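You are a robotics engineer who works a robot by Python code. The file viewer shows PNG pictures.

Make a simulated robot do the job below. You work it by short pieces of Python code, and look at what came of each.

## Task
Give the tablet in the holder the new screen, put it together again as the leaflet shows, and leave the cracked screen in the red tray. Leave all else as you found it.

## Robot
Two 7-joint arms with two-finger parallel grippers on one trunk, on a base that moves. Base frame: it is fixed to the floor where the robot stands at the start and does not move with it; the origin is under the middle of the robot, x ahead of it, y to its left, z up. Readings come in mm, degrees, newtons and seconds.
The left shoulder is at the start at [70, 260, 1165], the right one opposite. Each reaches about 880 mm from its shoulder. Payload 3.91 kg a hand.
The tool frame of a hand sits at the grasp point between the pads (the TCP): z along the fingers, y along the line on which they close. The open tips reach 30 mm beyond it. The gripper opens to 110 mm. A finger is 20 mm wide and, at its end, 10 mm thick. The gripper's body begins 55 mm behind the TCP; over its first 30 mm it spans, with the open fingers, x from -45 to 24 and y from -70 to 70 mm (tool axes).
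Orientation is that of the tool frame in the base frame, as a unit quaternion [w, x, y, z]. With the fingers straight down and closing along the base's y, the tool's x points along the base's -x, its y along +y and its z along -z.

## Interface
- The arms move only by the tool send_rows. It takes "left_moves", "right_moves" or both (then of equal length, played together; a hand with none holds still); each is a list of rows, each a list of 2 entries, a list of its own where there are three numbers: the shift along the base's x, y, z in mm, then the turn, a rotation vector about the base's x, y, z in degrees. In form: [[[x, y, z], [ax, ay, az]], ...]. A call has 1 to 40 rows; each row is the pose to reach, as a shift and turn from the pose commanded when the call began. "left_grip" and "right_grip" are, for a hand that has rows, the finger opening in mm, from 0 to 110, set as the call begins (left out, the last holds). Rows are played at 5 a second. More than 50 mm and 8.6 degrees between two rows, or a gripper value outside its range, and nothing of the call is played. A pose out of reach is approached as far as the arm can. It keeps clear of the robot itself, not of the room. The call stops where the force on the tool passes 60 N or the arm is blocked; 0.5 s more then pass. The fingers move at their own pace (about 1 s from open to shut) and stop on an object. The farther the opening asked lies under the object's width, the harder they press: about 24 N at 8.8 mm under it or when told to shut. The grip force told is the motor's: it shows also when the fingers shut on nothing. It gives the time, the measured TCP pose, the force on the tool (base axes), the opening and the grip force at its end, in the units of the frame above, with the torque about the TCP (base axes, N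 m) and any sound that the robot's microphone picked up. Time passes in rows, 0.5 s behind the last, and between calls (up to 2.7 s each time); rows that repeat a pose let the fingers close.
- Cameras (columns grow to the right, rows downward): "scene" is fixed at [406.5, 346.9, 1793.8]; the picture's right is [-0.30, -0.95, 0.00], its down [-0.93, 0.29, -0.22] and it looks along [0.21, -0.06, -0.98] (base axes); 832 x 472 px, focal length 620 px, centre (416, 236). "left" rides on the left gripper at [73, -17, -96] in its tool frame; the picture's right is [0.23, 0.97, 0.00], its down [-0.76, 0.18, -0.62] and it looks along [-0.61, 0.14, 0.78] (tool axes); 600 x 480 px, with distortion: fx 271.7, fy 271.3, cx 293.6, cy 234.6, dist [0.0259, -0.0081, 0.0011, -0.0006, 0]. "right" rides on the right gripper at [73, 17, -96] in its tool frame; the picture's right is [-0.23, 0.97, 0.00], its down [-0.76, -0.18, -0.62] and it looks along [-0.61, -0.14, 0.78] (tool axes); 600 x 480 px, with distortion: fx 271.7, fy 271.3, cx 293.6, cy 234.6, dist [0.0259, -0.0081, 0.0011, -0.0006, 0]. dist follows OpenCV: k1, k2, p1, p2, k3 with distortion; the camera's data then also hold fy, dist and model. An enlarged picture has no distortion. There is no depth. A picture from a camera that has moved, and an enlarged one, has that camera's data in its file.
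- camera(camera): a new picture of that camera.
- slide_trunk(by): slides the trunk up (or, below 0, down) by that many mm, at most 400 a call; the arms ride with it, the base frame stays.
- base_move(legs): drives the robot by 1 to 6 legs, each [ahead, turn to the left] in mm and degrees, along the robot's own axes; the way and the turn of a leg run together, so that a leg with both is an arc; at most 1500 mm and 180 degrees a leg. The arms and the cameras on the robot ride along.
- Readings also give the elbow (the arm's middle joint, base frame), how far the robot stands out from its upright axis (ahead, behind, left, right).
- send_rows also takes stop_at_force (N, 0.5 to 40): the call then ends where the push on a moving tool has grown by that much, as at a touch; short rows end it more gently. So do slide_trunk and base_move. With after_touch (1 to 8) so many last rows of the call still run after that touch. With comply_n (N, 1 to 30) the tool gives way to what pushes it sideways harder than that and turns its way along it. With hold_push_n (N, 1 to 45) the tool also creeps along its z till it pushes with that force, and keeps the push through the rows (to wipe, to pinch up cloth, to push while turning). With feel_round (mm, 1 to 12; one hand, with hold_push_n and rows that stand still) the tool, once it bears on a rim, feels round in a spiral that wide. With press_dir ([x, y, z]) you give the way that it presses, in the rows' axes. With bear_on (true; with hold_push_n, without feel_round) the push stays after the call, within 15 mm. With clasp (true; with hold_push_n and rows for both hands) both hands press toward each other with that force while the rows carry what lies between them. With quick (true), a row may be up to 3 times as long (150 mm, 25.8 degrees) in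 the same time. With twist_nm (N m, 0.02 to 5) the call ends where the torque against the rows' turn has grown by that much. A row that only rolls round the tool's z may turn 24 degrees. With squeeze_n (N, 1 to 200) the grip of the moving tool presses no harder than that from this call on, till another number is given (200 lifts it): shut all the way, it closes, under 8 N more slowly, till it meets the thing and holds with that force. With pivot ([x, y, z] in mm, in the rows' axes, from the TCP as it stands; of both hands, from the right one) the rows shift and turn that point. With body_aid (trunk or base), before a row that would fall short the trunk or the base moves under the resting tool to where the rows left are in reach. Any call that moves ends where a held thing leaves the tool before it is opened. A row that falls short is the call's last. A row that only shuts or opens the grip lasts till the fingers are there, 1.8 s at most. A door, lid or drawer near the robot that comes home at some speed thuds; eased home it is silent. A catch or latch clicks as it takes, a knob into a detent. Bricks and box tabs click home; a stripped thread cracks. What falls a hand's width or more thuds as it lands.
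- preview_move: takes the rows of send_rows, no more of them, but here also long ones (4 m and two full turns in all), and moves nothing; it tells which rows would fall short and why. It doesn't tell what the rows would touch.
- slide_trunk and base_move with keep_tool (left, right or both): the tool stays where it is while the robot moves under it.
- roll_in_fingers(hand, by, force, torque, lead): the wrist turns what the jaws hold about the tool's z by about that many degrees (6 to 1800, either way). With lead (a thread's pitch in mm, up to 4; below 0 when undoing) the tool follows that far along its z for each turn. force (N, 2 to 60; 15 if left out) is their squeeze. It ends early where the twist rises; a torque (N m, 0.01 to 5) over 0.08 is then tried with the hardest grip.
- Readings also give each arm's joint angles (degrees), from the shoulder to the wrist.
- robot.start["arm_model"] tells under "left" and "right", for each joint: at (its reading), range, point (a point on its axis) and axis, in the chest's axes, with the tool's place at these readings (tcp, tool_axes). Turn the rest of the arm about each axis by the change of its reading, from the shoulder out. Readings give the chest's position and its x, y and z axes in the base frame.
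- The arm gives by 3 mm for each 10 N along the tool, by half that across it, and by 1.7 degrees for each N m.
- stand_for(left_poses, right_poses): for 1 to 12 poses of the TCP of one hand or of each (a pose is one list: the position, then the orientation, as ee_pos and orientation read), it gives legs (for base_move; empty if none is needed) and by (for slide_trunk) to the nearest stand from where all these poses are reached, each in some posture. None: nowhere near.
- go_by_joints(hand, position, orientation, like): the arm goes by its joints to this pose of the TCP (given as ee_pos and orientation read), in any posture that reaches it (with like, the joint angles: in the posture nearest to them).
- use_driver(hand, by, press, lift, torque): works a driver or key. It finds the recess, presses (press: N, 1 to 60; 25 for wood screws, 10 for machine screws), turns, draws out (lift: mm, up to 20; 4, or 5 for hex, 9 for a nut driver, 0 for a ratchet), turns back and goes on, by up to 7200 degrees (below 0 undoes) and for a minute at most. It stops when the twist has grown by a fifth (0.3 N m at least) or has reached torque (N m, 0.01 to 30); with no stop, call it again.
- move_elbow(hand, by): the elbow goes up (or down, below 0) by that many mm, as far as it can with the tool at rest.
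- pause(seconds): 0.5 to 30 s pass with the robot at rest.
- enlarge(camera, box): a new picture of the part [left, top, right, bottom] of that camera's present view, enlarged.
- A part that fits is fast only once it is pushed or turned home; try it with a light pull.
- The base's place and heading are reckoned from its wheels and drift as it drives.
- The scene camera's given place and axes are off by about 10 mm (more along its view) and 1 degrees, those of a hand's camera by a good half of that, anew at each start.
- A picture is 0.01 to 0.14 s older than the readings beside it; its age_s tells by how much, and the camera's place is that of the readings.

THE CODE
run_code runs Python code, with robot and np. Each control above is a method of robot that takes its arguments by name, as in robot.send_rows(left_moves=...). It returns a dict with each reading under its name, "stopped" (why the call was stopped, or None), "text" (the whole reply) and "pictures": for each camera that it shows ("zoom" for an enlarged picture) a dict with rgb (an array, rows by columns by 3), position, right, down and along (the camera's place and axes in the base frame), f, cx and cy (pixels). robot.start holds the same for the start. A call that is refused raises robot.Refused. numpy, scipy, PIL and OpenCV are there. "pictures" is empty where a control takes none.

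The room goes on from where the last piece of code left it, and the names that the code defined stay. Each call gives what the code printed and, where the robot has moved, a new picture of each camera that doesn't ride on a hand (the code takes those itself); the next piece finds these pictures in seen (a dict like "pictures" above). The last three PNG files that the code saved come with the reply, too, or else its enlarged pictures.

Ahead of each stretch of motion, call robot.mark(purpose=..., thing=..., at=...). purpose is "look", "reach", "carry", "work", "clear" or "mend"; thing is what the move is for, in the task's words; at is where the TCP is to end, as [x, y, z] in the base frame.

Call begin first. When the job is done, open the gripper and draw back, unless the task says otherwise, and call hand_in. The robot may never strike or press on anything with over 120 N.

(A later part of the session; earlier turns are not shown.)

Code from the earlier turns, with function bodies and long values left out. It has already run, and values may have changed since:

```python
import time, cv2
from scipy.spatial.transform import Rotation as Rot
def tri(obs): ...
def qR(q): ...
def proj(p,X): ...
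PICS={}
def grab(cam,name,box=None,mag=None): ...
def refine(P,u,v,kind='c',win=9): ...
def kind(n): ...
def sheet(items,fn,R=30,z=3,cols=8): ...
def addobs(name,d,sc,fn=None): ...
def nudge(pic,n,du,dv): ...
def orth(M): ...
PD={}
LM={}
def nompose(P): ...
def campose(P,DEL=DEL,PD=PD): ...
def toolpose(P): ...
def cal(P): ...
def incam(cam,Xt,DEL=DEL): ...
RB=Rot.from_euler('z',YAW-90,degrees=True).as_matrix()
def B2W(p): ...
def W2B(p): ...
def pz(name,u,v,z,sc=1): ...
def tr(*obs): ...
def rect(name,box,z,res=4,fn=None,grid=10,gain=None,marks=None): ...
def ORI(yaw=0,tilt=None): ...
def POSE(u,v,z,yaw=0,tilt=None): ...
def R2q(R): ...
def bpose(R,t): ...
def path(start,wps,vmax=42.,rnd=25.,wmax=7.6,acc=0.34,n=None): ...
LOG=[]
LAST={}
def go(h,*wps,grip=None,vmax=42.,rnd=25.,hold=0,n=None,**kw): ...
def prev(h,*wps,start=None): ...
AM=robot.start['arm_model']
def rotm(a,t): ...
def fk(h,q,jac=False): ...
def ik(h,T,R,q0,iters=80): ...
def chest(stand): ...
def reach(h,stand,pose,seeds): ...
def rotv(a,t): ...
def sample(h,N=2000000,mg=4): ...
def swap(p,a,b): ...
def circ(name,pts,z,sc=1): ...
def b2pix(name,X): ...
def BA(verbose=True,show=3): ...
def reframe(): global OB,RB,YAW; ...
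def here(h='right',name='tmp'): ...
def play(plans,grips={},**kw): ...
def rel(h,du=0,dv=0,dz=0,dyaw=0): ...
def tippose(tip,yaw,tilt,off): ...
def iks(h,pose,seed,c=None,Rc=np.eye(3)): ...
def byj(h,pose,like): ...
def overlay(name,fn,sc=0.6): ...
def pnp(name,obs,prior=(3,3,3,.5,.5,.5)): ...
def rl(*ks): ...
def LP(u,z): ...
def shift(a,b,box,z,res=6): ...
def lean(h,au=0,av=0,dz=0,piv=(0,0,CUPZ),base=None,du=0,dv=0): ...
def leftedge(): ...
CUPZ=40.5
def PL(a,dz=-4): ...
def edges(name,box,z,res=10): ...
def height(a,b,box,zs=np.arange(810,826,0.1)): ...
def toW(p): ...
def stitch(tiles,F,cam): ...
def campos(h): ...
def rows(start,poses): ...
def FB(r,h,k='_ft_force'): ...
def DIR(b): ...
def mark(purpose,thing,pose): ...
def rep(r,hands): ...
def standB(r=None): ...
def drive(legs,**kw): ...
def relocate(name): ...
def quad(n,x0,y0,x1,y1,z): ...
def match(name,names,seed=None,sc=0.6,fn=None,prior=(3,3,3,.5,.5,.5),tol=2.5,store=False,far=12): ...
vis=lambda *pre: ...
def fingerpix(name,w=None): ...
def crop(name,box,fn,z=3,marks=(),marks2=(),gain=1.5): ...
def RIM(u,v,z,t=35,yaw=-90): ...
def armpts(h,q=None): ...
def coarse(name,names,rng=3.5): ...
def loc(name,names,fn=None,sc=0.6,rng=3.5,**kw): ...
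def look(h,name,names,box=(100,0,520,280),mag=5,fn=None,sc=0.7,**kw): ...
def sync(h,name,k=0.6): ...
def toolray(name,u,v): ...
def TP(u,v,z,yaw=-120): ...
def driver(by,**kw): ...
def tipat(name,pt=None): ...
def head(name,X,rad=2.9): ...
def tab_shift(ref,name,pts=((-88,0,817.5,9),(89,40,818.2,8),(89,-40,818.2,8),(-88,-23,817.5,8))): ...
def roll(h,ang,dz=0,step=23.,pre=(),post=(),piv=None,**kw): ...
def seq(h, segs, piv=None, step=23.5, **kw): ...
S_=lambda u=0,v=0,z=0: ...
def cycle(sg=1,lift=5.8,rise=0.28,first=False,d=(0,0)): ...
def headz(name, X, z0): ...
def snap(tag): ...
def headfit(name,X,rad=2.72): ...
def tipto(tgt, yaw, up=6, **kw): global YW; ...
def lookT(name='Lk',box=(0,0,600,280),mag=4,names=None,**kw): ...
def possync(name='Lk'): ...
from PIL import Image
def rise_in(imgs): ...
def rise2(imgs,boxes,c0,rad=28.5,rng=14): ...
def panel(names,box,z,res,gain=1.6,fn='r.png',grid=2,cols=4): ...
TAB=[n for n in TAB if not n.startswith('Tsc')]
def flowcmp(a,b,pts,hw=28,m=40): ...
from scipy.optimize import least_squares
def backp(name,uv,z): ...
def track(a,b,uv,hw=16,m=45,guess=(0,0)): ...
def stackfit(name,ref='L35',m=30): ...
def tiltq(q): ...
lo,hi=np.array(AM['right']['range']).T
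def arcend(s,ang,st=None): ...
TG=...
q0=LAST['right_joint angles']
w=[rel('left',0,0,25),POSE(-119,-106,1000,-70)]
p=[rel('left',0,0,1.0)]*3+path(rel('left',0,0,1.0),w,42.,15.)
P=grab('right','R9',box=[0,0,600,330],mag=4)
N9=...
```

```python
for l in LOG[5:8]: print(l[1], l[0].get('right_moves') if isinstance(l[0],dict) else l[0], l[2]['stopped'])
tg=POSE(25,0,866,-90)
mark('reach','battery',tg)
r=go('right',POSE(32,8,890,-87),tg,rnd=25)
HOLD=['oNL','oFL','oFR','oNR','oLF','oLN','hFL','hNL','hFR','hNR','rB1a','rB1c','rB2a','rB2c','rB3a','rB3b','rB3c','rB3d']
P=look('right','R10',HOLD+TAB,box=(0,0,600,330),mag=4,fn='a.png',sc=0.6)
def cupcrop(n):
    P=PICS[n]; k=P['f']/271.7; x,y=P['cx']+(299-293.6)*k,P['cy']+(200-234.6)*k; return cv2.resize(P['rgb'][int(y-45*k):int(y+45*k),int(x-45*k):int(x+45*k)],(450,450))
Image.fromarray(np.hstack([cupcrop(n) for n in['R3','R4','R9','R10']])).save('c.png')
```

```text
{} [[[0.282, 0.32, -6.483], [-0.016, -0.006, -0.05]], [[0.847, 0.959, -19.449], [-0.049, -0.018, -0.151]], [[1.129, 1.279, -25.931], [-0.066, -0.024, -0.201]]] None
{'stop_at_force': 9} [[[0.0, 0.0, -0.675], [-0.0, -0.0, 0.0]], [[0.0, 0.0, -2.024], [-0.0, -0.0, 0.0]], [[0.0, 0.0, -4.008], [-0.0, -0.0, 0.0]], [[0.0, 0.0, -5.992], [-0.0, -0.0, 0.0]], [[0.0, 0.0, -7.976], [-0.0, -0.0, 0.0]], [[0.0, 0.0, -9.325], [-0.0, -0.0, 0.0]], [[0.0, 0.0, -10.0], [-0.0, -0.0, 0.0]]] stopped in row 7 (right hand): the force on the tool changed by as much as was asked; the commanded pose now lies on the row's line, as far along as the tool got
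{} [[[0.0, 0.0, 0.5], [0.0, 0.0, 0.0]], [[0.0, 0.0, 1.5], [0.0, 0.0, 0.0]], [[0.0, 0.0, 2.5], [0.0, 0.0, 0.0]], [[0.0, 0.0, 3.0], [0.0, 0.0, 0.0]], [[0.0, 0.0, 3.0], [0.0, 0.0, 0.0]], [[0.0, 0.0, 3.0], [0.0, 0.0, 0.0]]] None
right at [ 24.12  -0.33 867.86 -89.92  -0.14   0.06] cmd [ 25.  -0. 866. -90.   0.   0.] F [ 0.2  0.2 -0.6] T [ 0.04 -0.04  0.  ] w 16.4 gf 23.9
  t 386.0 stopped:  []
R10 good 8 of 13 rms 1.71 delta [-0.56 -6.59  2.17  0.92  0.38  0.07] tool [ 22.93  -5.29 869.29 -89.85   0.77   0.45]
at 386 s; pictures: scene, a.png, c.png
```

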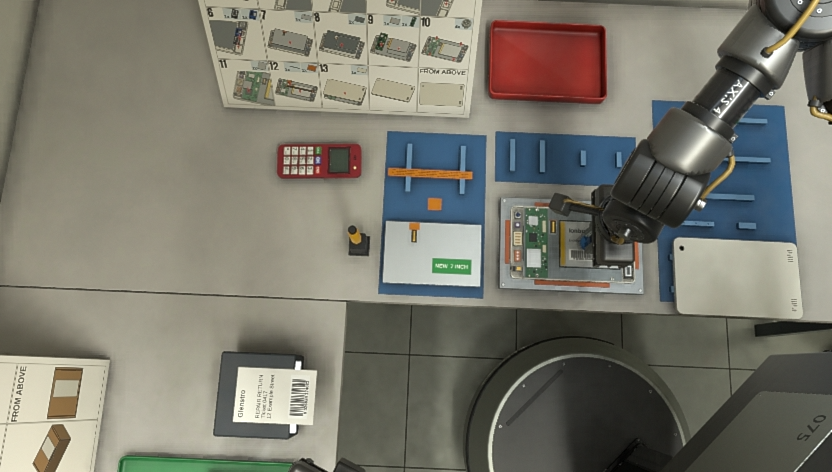

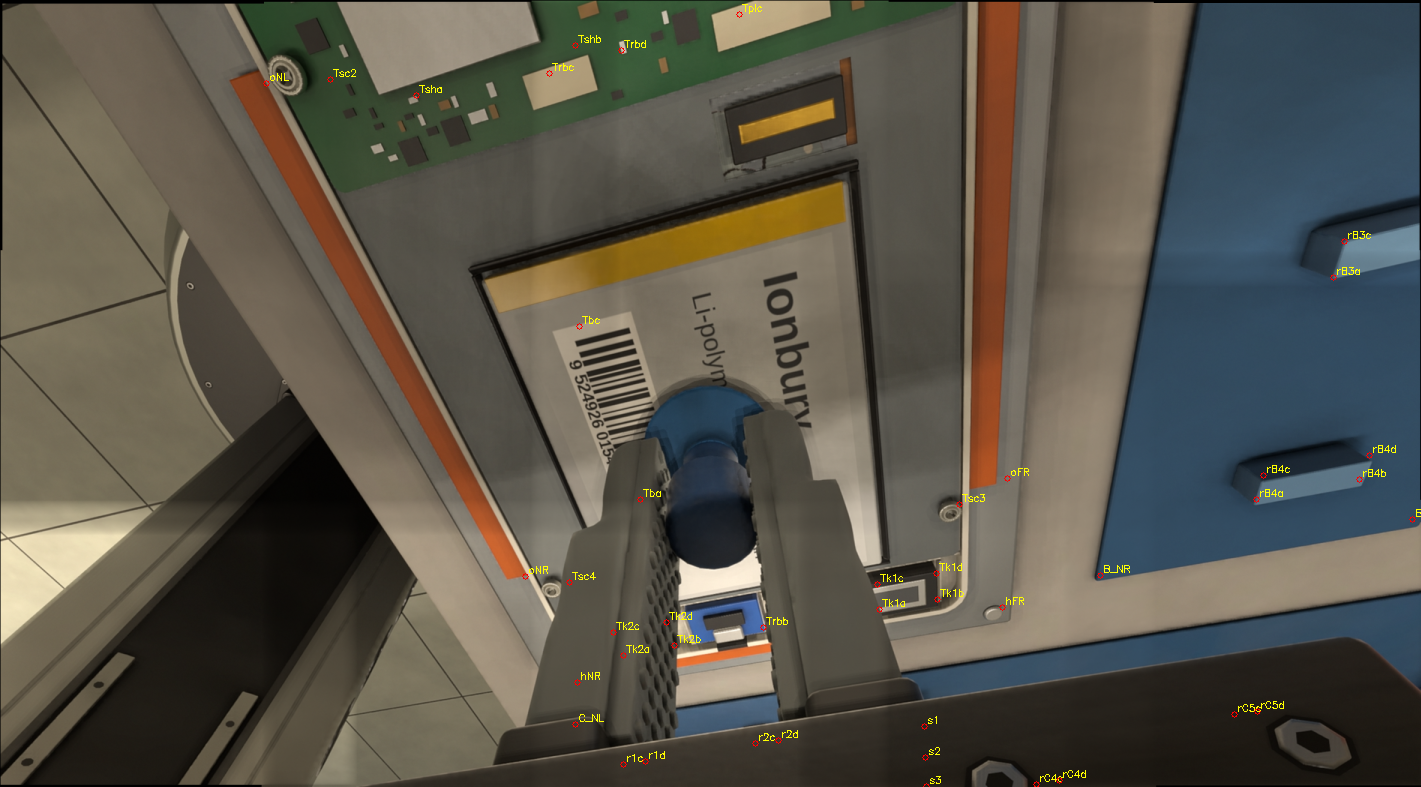

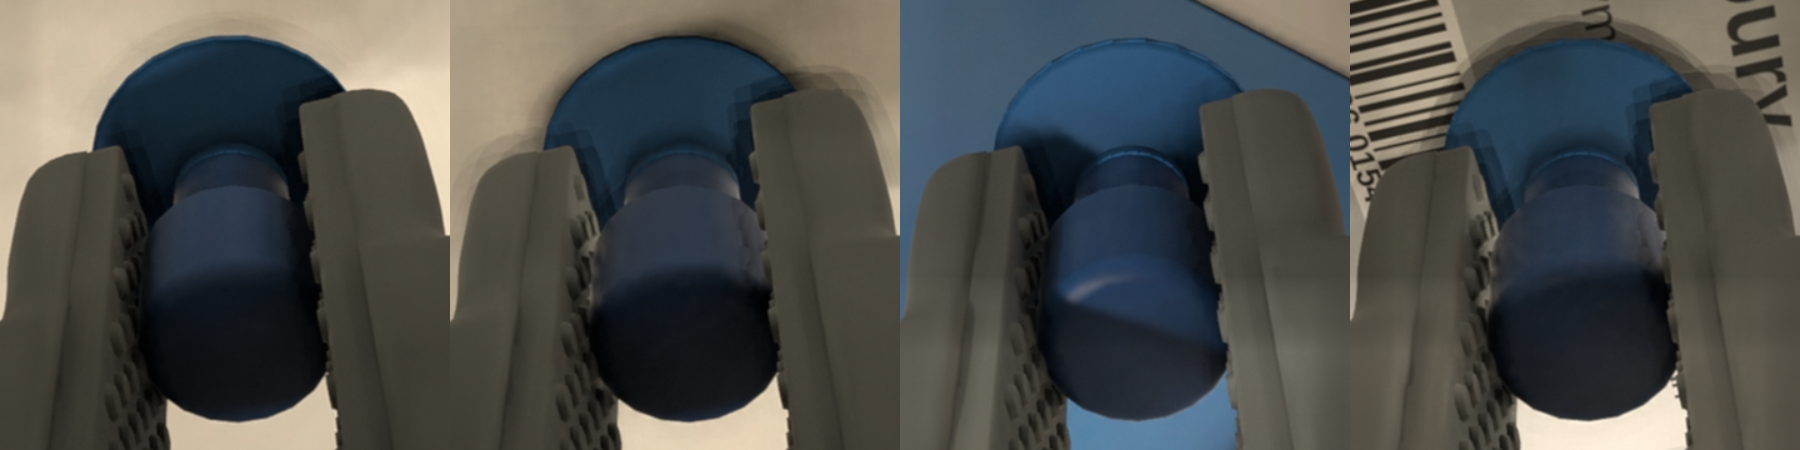

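```python
PD.pop('R10',None)
match('R10',['oNL','oNR','oFR','hFR','B_NR','rB3a','rB3c','rB4a','rB4b','rB4c','rB4d','Tsha','Tshb','Tk1d'],seed={'oNL':(231,80),'oNR':(508,578),'oFR':(997,485),'hFR':(994,613),'B_NR':(1099,578),'Tsha':(380,94),'Tshb':(540,41)},prior=(4,4,4,.3,.3,.5))
overlay('R10','a.png',0.6)
```

```text
R10 good 12 of 14 rms 0.47 delta [ 0.11  0.85 -1.93  0.   -0.09 -0.19] tool [ 24.33   0.28 866.04 -90.11  -0.14  -0.03]
at 386 s; pictures: a.png
```

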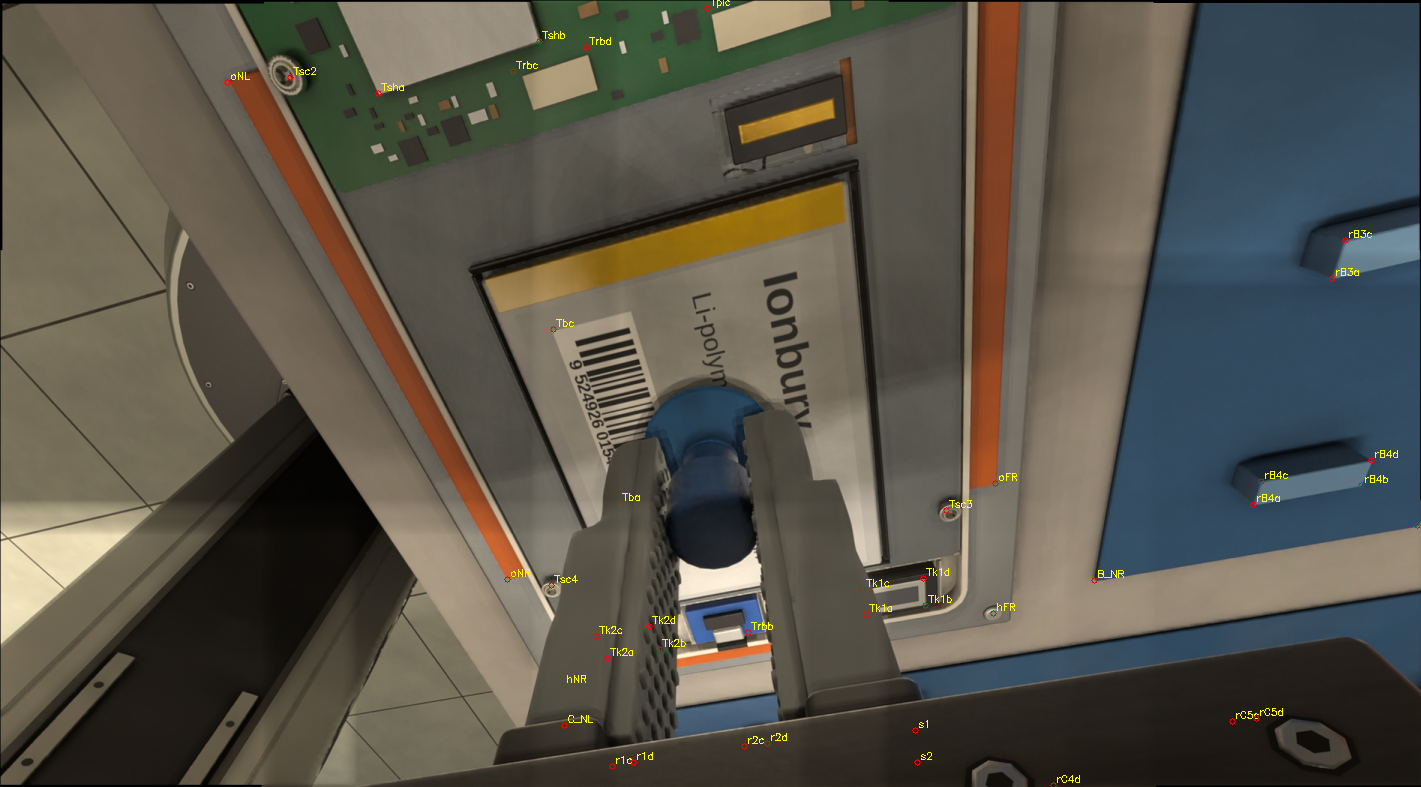

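```python
NB=['oNL','oNR','oFR','hFR','B_NR','rB3a','rB3c','rB4a','rB4b','rB4c','rB4d','Tsha','Tshb','Tk1d']
def lookR(name,names,ref=None,fn='a.png',box=(0,0,600,330),rng=2.0,**kw):
    P=grab('right',name,box=list(box),mag=4); P['w']=LAST['right_grip_width']; PD.pop(name,None)
    if ref: PD[name]=PD[ref].copy()
    kw.setdefault('prior',(3,3,3,.2,.2,.3)); loc(name,names,fn,0.6,rng=rng,**kw); return P
r=go('right',rel('right',0,0,-10.5),vmax=2.4,stop_at_force=9)
P=lookR('R11',NB,fn=None)
mark('carry','battery',POSE(-73,150,854.6,-90))
r=seq('right',[S_(z=1.5),S_(z=2.5),S_(z=2.5),S_(z=1.5),S_(),S_()],piv=(0,0,0)); print(r['right_mean force'])
P=lookR('R12',NB)
```

```text
right at [ 24.81   0.15 860.53 -89.85  -0.01   0.13] cmd [ 25.   -0.  855.5 -90.    0.    0. ] F [ 0.5 -0.1  8.2] T [-0.01 -0.05 -0.04] w 16.4 gf 24.4
  t 387.6 stopped:  []
R11 good 13 of 14 rms 0.88 delta [-0.16  0.1  -1.84 -0.05 -0.01 -0.18] tool [ 24.61  -0.05 858.71 -90.03  -0.05   0.13]
right at [ 24.55   0.65 863.54 -89.85  -0.14   0.08] cmd [ 25.   -0.  863.5 -90.    0.    0. ] F [ 0.6  0.3 -0.4] T [-0.04  0.04 -0.01] w 16.4 gf 24.4
  t 388.9 stopped:  []
[-0.07, 0.01, -0.17]
R12 good 13 of 14 rms 0.91 delta [-0.24 -0.16 -0.6  -0.02 -0.03 -0.14] tool [ 24.32   0.27 862.99 -90.    -0.16   0.05]
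at 389 s; pictures: scene, a.png
```

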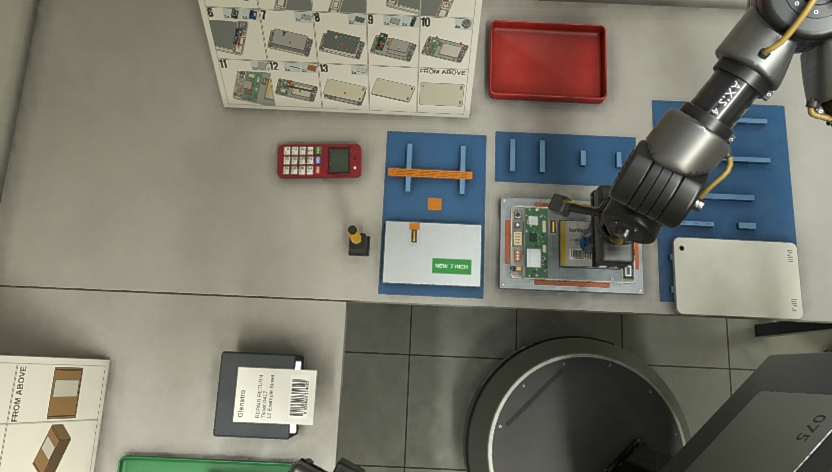

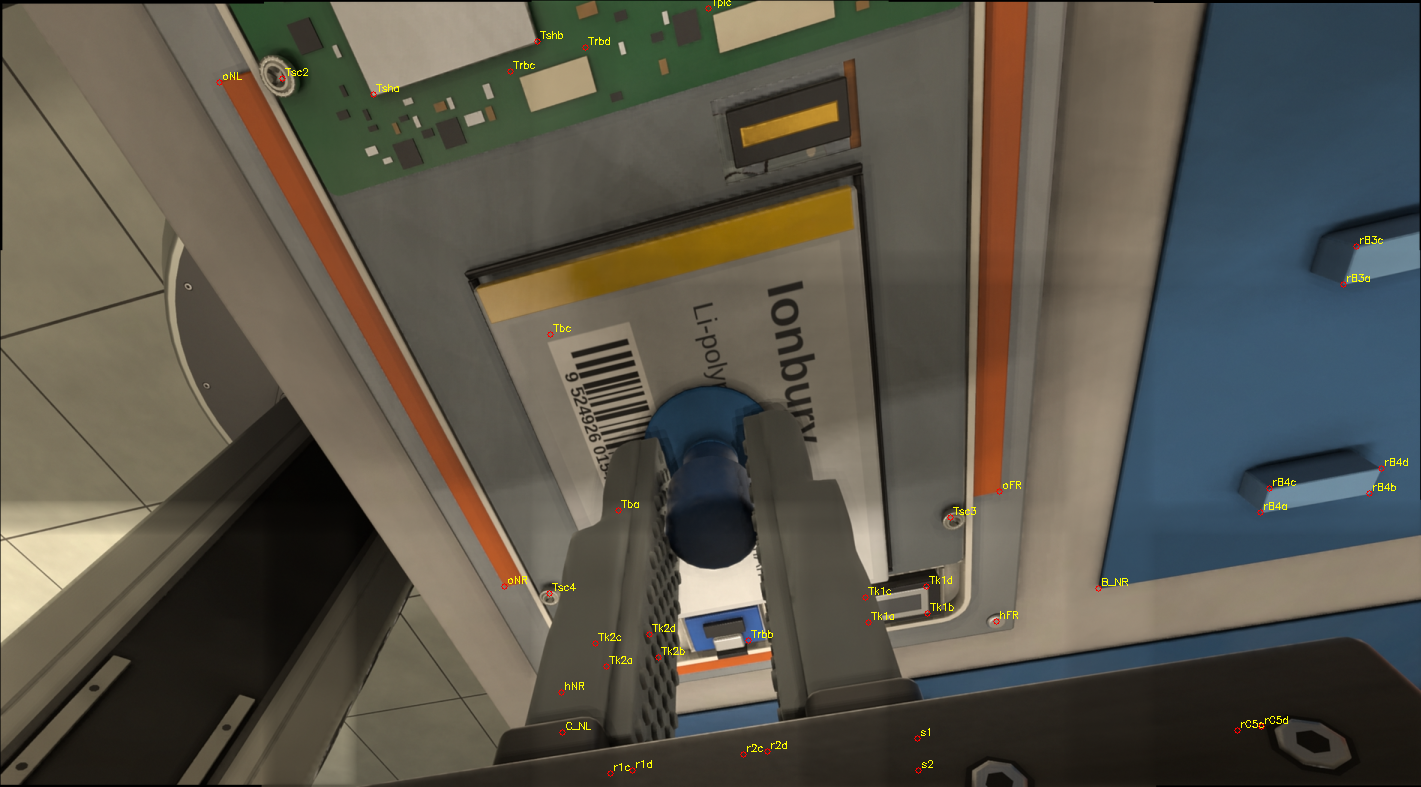

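```python
for n in ['rB1','rB2','rB3','rB4','rC5','rC6']: print(n,np.array([W2B(LM[n+k]) for k in 'abcd']).mean(0).round(1),np.ptp(np.array([W2B(LM[n+k]) for k in 'abcd']),axis=0).round(1))
def setdown(u,v,ztouch,yaw=-90,via=()):
    return go('right',*via,POSE(u,v,ztouch+14,yaw),POSE(u,v,ztouch+2.0,yaw),rnd=12)
r=setdown(-76,150,854.2,via=[POSE(24,4,876,-90)])
P=grab('right','R13',box=[0,0,600,330],mag=4); P['w']=LAST['right_grip_width']; overlay('R13','a.png',0.6)
```

```text
rB1 [-97.  150.  810.1] [ 7.8 56.   0.1]
rB2 [-47.  149.9 810.1] [ 7.9 55.9  0. ]
rB3 [ 22.  149.9 810.1] [ 7.7 25.8  0. ]
rB4 [ 82.  149.9 810.1] [ 7.8 25.9  0. ]
rC5 [262.  159.9 810.1] [149.7   7.8   0. ]
rC6 [262.  229.9 810.1] [149.8   7.9   0. ]
right at [-76.91 150.03 858.54 -89.9    0.02   0.04] cmd [-76.  150.  856.2 -90.    0.    0. ] F [ 0.8  1.3 -1.1] T [-0.01  0.02  0.  ] w 16.4 gf 24.2
  t 390.8 stopped:  []
at 391 s; pictures: scene, a.png
```

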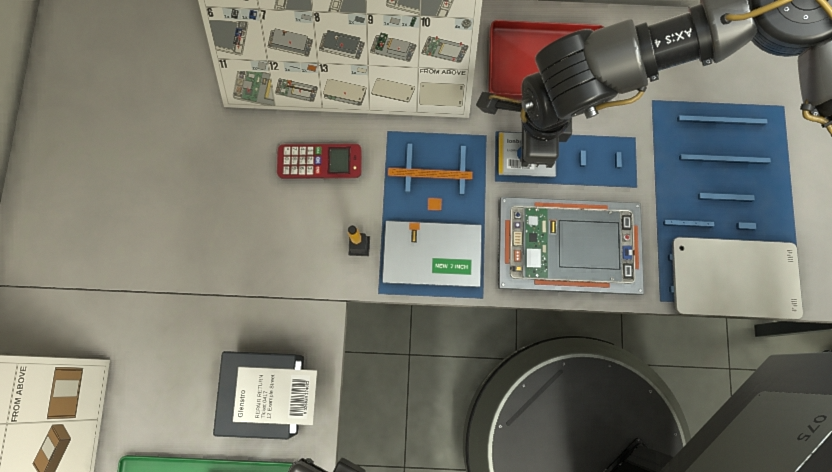

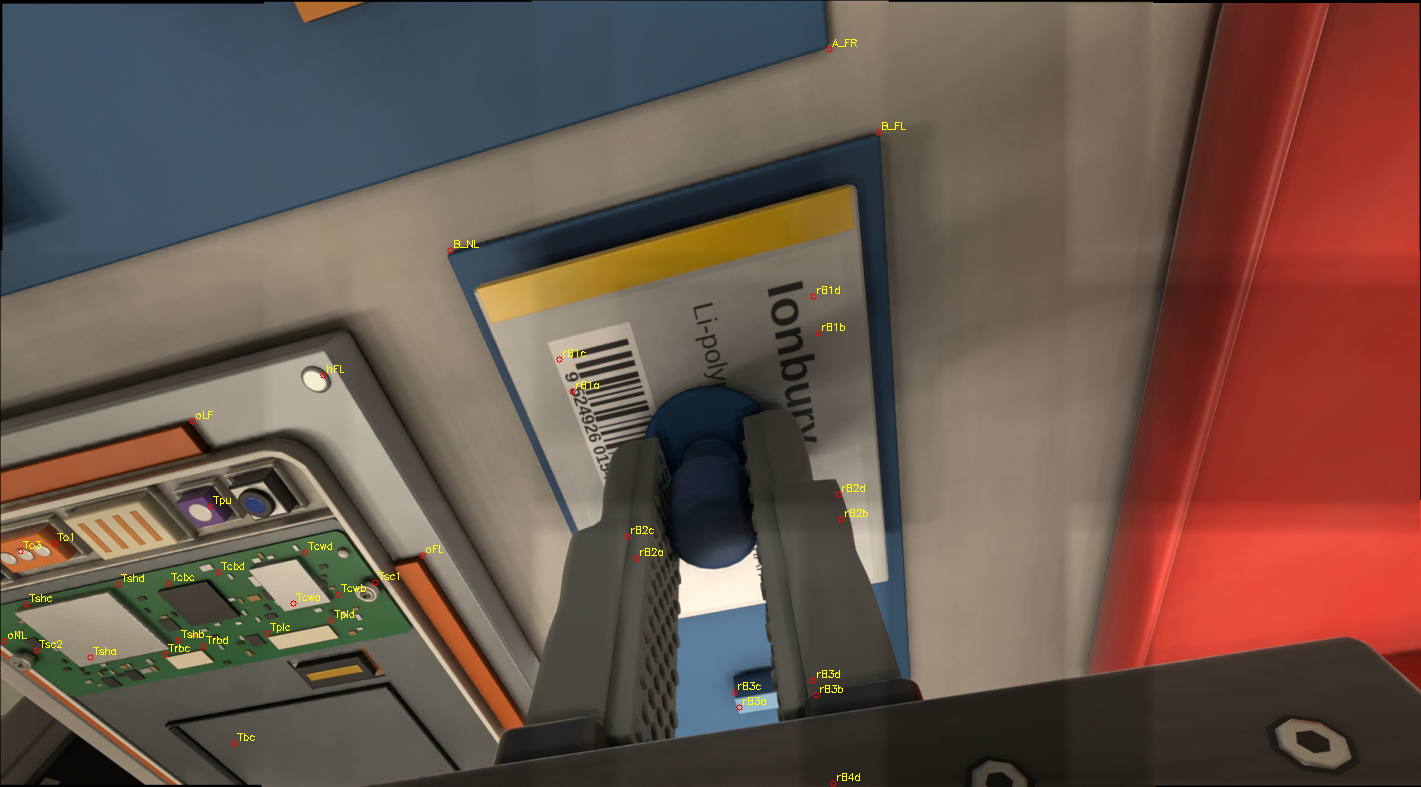

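```python
match('R13',['A_FR','B_FL','B_NL','hFL','oLF','oFL','Tshd','Tshb','Tsha','Tcwd','Tcwa','Tpu'],seed={'A_FR':(828,47),'B_FL':(880,136),'B_NL':(448,254),'hFL':(315,379),'oLF':(187,424),'oFL':(415,560),'Tpu':(200,513)},prior=(4,4,4,.3,.3,.5))
print([ (l[2]['clock'],l[1],l[0]['right_moves']) for l in LOG if l[2]['clock'] in(53.9,55.1)])
def peel(zover,up=8):
    # zover: how far the held part still is above its rest
    B0=rel('right',0,0,-zover); p=[rel('right',0,0,-zover*0.6),rel('right',0,0,-zover-1.5)]
    p+=[lean('right',-a,dz=-4,base=B0,piv=(0,15,CUPZ)) for a in(0,2,6,10,14,16)]
    r=play({'right':p},{}); print('lean F',(RB.T@np.array(r['right_ft_force'])).round(1))
    r=play({'right':[lean('right',-16,dz=d,base=B0,piv=(0,15,CUPZ)) for d in(-1,up*0.5,up)]},{}); return B0
zo=W2B(toolpose(PICS['R13'])[1])[2]-854.0; print(zo)
B0=peel(zo)
P=grab('right','R14',box=[0,0,600,330],mag=4); P['w']=LAST['right_grip_width']; overlay('R14','a.png',0.6)
```

```text
R13 good 9 of 12 rms 0.89 delta [ 0.74  0.34 -2.55  0.16  0.13 -0.04] tool [-76.39 150.59 855.78 -89.94   0.18   0.17]
[(53.9, {}, [[[0.0, 0.0, -2.0], [0.0, 0.0, 0.0]], [[1.343, -0.468, -3.501], [0.658, 1.888, -0.0]], [[4.075, -1.421, -2.654], [1.975, 5.665, -0.0]], [[6.856, -2.391, -2.011], [3.292, 9.442, 0.0]], [[9.672, -3.373, -1.574], [4.609, 13.219, -0.0]], [[11.09, -3.867, -1.434], [5.268, 15.108, -0.0]]]), (55.1, {}, [[[0.0, 0.0, 1.667], [0.0, 0.0, 0.0]], [[0.0, 0.0, 5.0], [0.0, 0.0, 0.0]], [[0.0, 0.0, 8.333], [0.0, 0.0, 0.0]], [[0.0, 0.0, 10.0], [0.0, 0.0, 0.0]]])]
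1.7821328023376282
right at [-76.89 162.1  859.01 -89.94 -15.85   0.36] cmd [-76.   161.74 852.98 -90.   -16.     0.  ] F [ 0.3 -0.9  9.4] T [0.11 0.01 0.  ] w 16.4 gf 24.4
  t 392.8 stopped:  []
lean F [ 0.3 -0.9  9.4]
right at [-76.61 161.87 866.52 -89.96 -15.84   0.11] cmd [-76.   161.74 864.98 -90.   -16.     0.  ] F [-0.2 -0.5 -0.6] T [-0.02 -0.03  0.01] w 16.4 gf 23.5
  t 393.8 stopped:  []
at 394 s; pictures: scene, a.png
```

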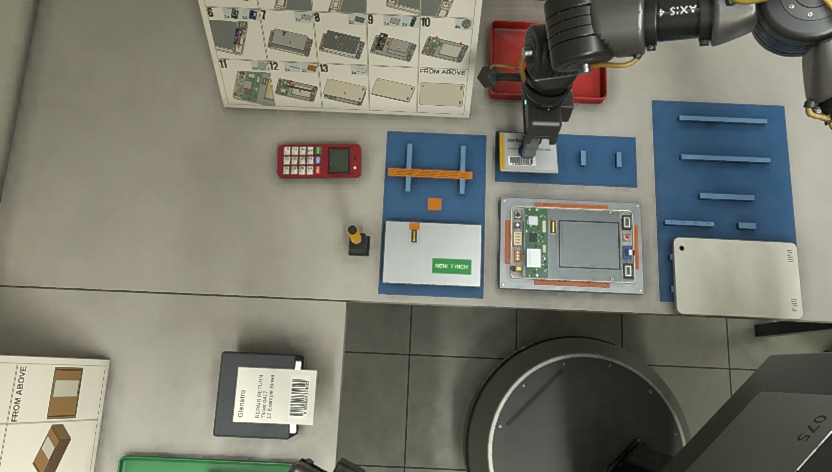

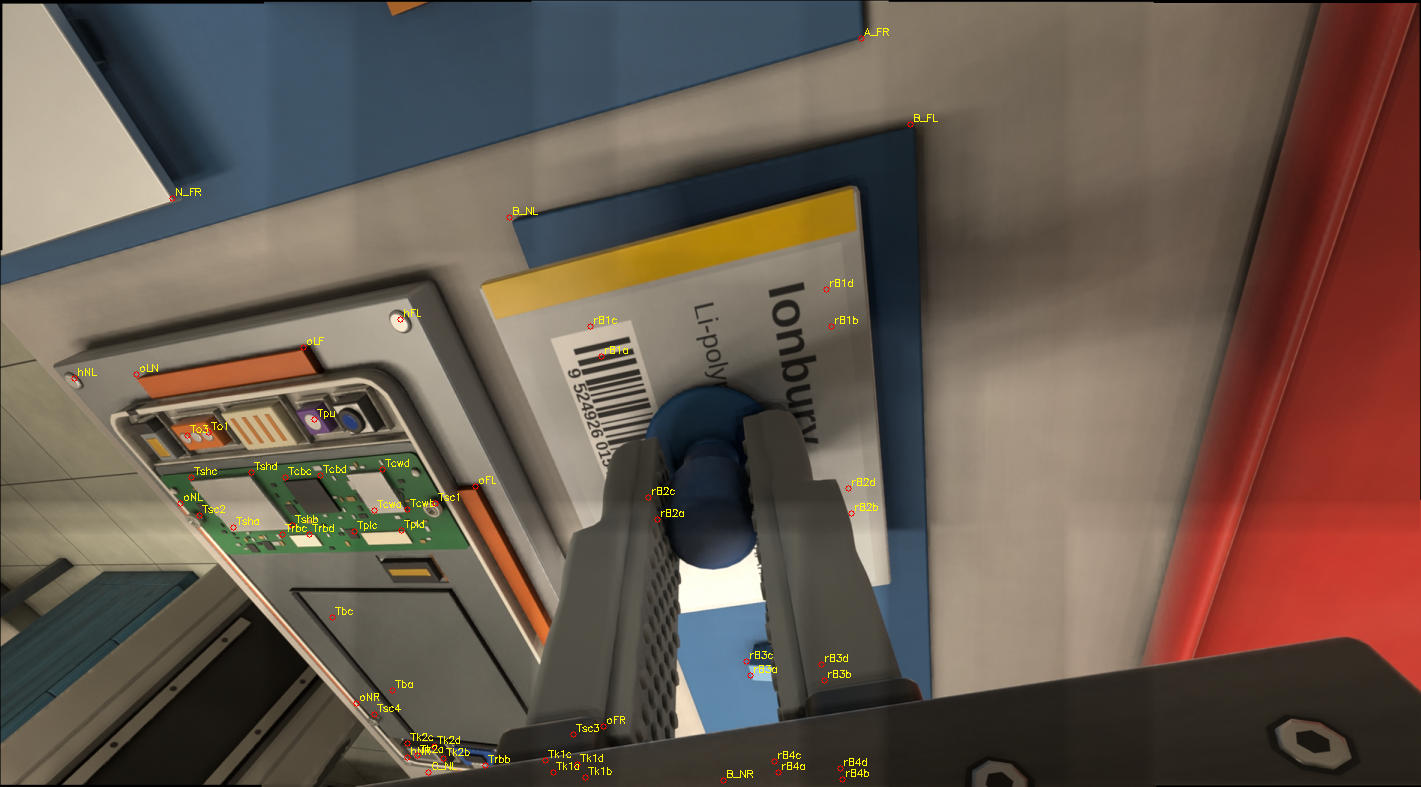

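```python
mark('mend','battery',POSE(-76,143,854,-90))
B1_=(B0[0]+RB@np.array([0,-7.,0]),B0[1])
p=[lean('right',-10,dz=7,base=B1_,piv=(0,15,CUPZ),dv=4),lean('right',-3,dz=4,base=B1_,piv=(0,15,CUPZ),dv=1),lean('right',0,dz=1.5,base=B1_),lean('right',0,dz=-2,base=B1_),lean('right',0,dz=-5,base=B1_)]
p+=[lean('right',-a,dz=-6.5,base=B1_,piv=(0,15,CUPZ)) for a in(0,2,6,10,14,17)]
r=play({'right':p},{})
P=grab('right','R15',box=[0,0,600,330],mag=4); P['w']=LAST['right_grip_width']; overlay('R15','a.png',0.6)
```

```text
right at [-76.83 155.46 856.84 -89.96 -17.01   0.4 ] cmd [-76.   155.5  850.53 -90.   -17.     0.  ] F [0.  0.  7.6] T [-0.    0.03  0.01] w 16.8 gf 23.1
  t 396.2 stopped:  []
at 396 s; pictures: scene, a.png
```

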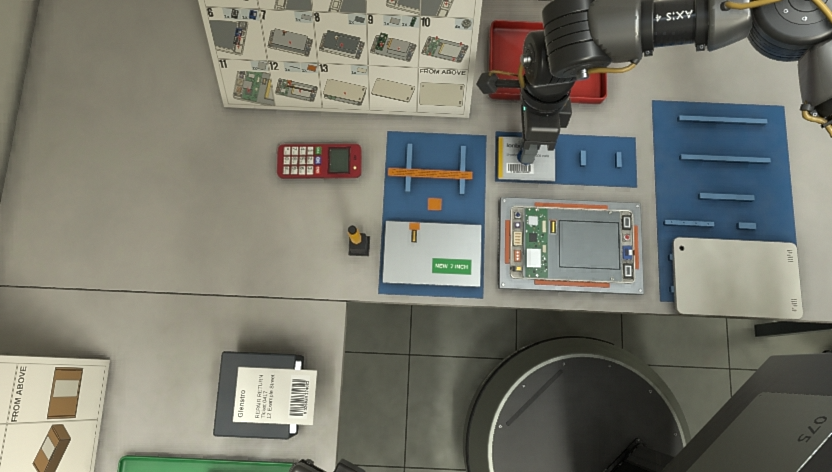

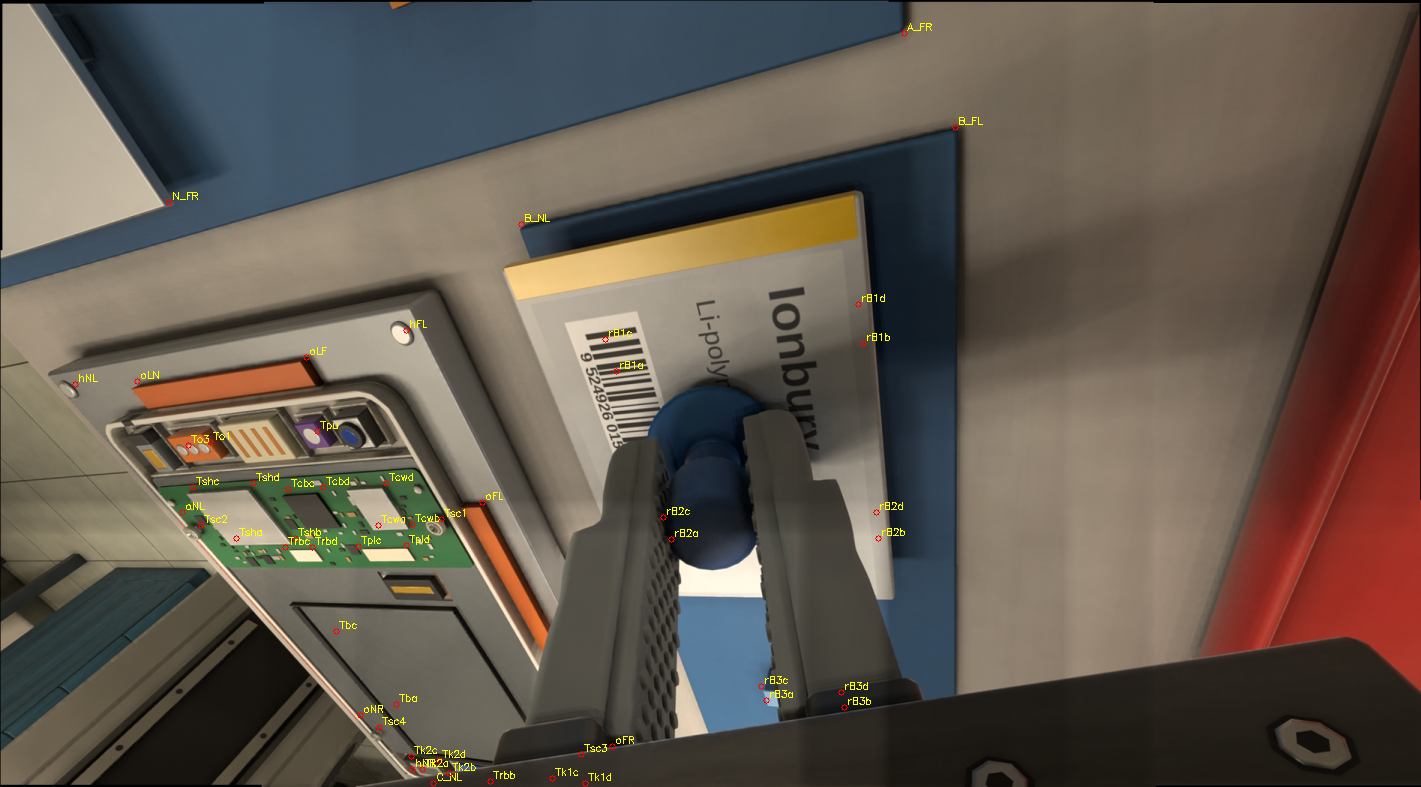

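```python
mark('clear','battery',lean('right',-17,dz=8,base=B1_,piv=(0,15,CUPZ)))
r=play({'right':[lean('right',-17,dz=d,base=B1_,piv=(0,15,CUPZ)) for d in(-4,0,5,8)]},{})
P=grab('right','R16',box=[0,0,600,330],mag=4); P['w']=LAST['right_grip_width']; overlay('R16','a.png',0.6)
Image.fromarray(np.hstack([cupcrop(n) for n in['R10','R14','R15','R16']])).save('c.png')
```

```text
right at [-76.15 155.6  865.73 -90.03 -16.99   0.25] cmd [-76.   155.5  865.03 -90.   -17.     0.  ] F [-0.3  0.8 -0.3] T [ 0.04 -0.04 -0.01] w 16.8 gf 24.4
  t 397.4 stopped:  []
at 397 s; pictures: scene, a.png, c.png
```

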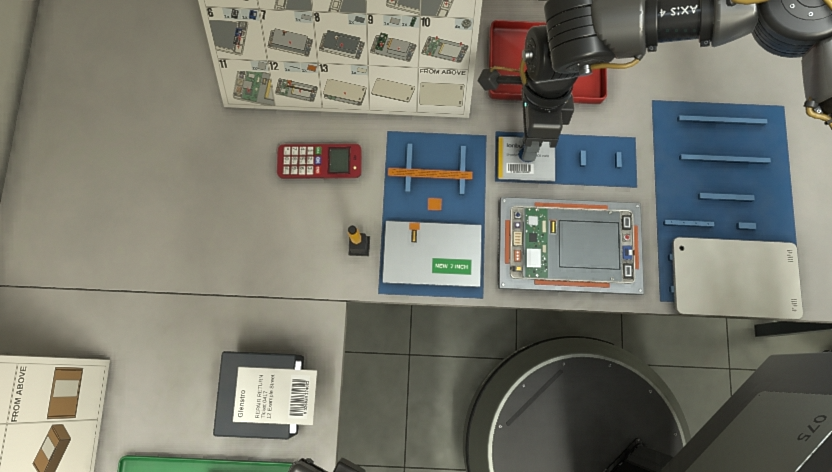

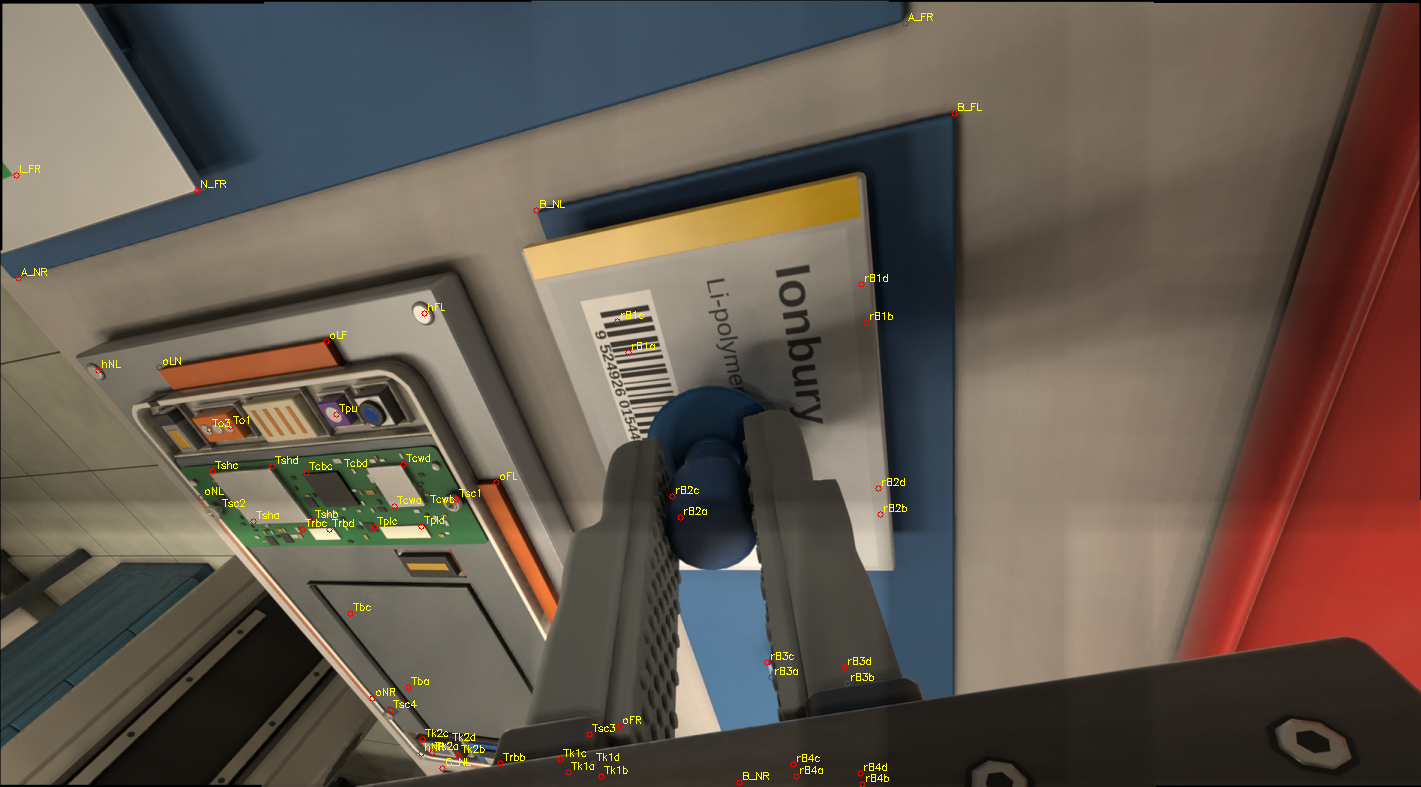

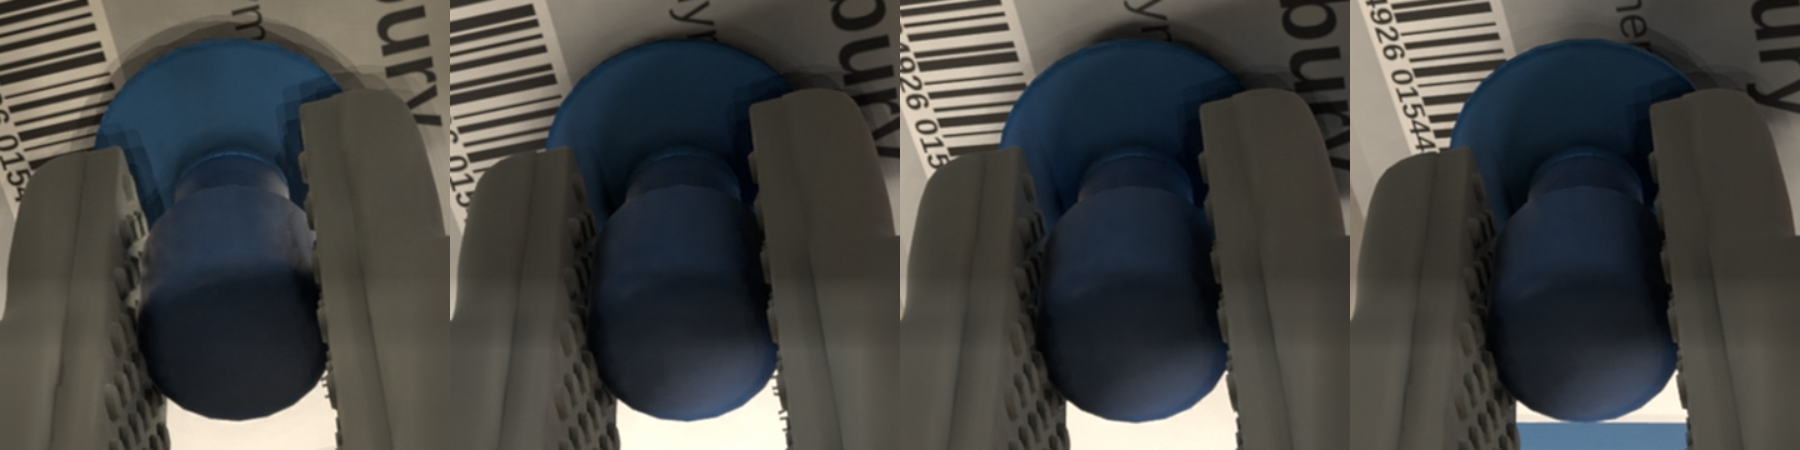

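```python
tg=POSE(-2,0,862,-90)
mark('reach','midframe with the board on it',tg)
r=go('right',POSE(-66,130,880,-90),POSE(-6,8,878,-90),tg,rnd=16)
NM=['oNL','oNR','oFR','oFL','hFR','B_NR','rB3a','rB3c','rB4a','rB4b','rB4c','rB4d','Tsha','Tshb','Tshd','Tcbd','Tcbc','Tcwa','Tcwb','Tcwd','Tk1d']
P=lookR('R17',NM,ref='R12')
```

```text
right at [ -1.79  -0.2  865.49 -90.2    0.02  -0.07] cmd [ -2.   0. 862. -90.   0.   0.] F [-0.7 -0.1  0.2] T [ 0.01 -0.01  0.02] w 16.8 gf 23.9
  t 399.5 stopped:  []
R17 good 19 of 20 rms 1.01 delta [-0.41  0.12 -2.63  0.03  0.03 -0.04] tool [ -2.26  -0.09 862.81 -90.24   0.05  -0.05]
at 400 s; pictures: scene, a.png
```

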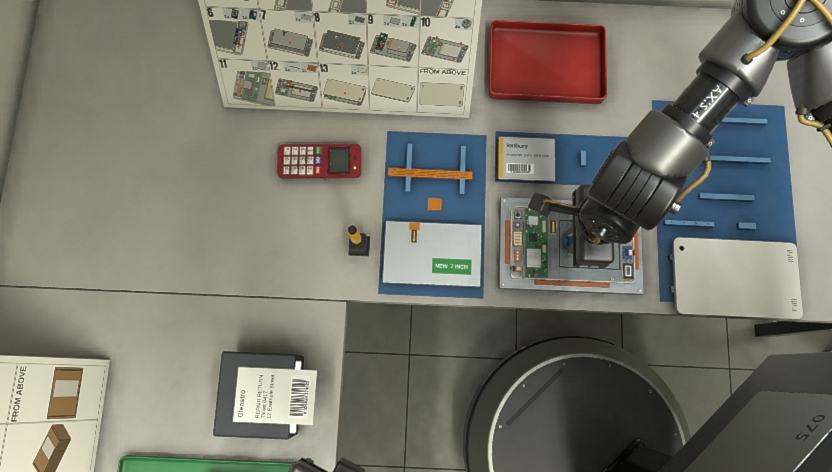

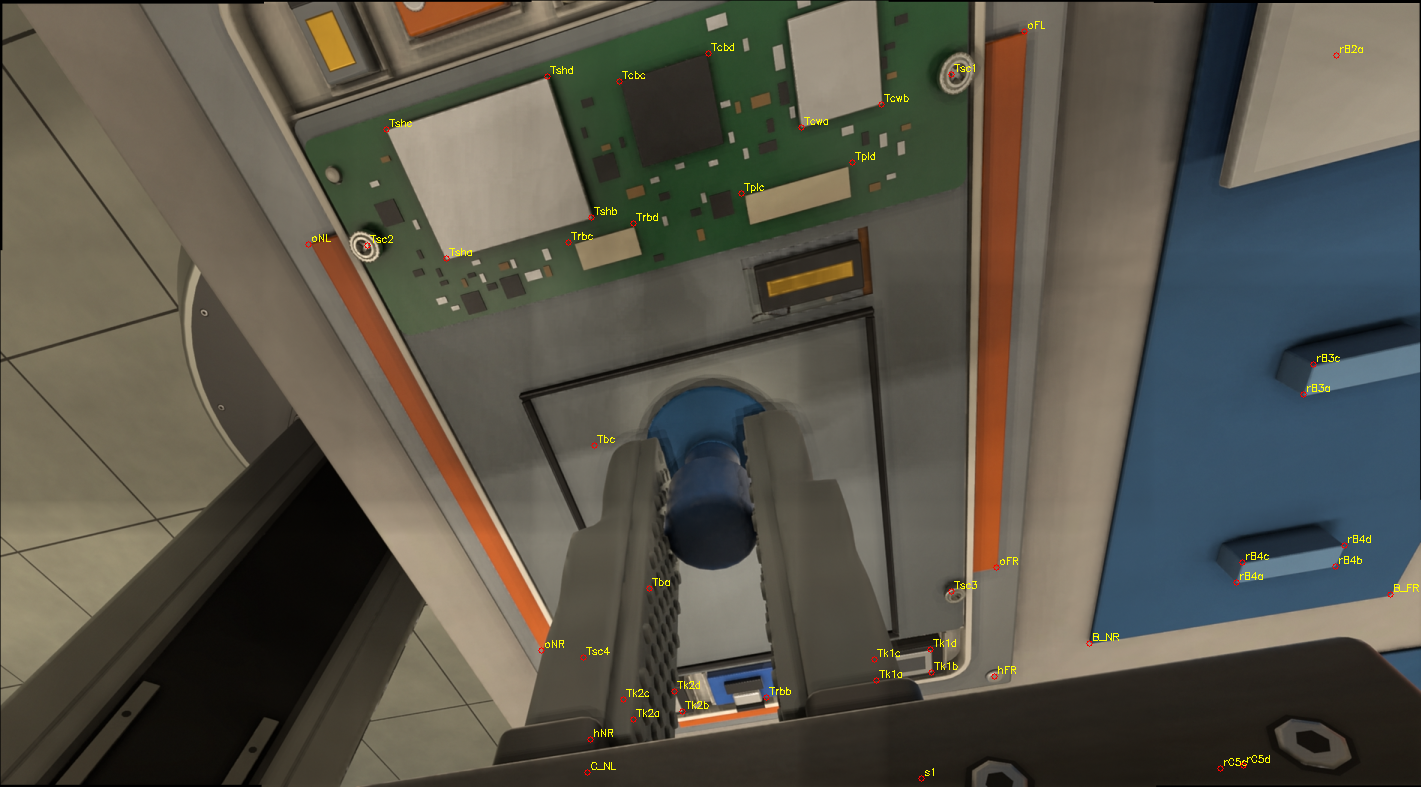

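```python
r=go('right',rel('right',0,0,-11.4),vmax=2.6,stop_at_force=10)
P=lookR('R18',NM,ref='R17',fn=None)
mark('carry','midframe with the board on it',POSE(256,190,852,-90))
r=seq('right',[S_(z=1.5),S_(z=2.2),S_(z=2.0),S_(z=2.0),S_(z=1.3),S_(),S_()],piv=(0,0,0),stop_at_force=16); print(r['right_mean force'])
NF=['oNL','oNR','oFR','oFL','hFR','B_NR','rB3a','rB3c','rB4a','rB4b','rB4c','rB4d','Tk1d']
P=lookR('R19',NF,ref='R18')
MIDP=[((387,130),818.4),((548,76),818.4),((592,217),818.4),((447,258),818.4),((622,82),817.1),((709,54),817.1),((723,143),817.1),((640,166),817.1),((802,127),818.0),((881,104),818.0),((577,243),817.6),((640,254),817.6),((747,196),817.6),((851,197),817.6),((521,396),817.3),((873,309),817.3),((897,637),817.3),((389,212),817.),((474,302),817.),((902,148),816.8),((716,22),816.8)]
MIDX=[backp('R17',np.array(p)/0.6,z) for p,z in MIDP]
def partfit(name,ref,XS,x0=np.zeros(6),c=(0,0,815.1),m=30,thr=0.85,guess=(0,0),quiet=False):
    X=[];U=[]
    for X_ in XS:
        p=b2pix(ref,np.atleast_2d(X_))[0]
        H,W=PICS[ref]['rgb'].shape[:2]
        if not(18<p[0]<W-18 and 18<p[1]<H-18): continue
        q,v=track(ref,name,p,m=m,guess=guess)
        if v>thr: X.append(X_); U.append(q)
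    X=np.array(X);U=np.array(U); c=np.array(c,float)
    T=lambda x,Y:(np.atleast_2d(Y)-c)@Rot.from_rotvec(np.radians(x[3:])).as_matrix().T+c+x[:3]
    s=least_squares(lambda x:(b2pix(name,T(x,X))-U).ravel(),x0,loss='soft_l1')
    print(name,'part',len(X),'rms',np.sqrt((s.fun**2).mean()).round(2),'shift,turn',s.x.round(2)); return s.x
x=partfit('R19','R18',MIDX)
```

```text
right at [ -0.73  -0.95 857.27 -90.17   0.05  -0.15] cmd [ -0.73  -0.95 857.27 -90.     0.     0.  ] F [-0.2 -0.2  1.3] T [ 0.01 -0.01  0.03] w 16.8 gf 23.9
  t 401.6 stopped: stopped in row 7 (right hand): the force on the tool changed by as much as was asked; the commanded pose now l []
R18 good 18 of 20 rms 0.96 delta [-0.54  0.67 -1.67 -0.03  0.22 -0.08] tool [ -1.65  -0.44 855.34 -90.25   0.02   0.07]
right at [ -2.56  -0.66 865.4  -90.1   -0.07  -0.15] cmd [ -0.73  -0.95 866.27 -90.     0.     0.  ] F [ 0.7  0.4 -1.7] T [ 0.   -0.06  0.02] w 16.8 gf 23.9
  t 403.1 stopped:  []
[-0.67, -0.27, -2.0]
R19 good 11 of 13 rms 0.29 delta [-0.25 -0.03 -1.63  0.17  0.01 -0.04] tool [ -2.84  -0.46 863.71 -90.15   0.1   -0.13]
R19 part 20 rms 0.84 shift,turn [-0.88 -0.04  7.68  0.13 -2.31 -0.03]
at 403 s; pictures: scene, a.png
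```

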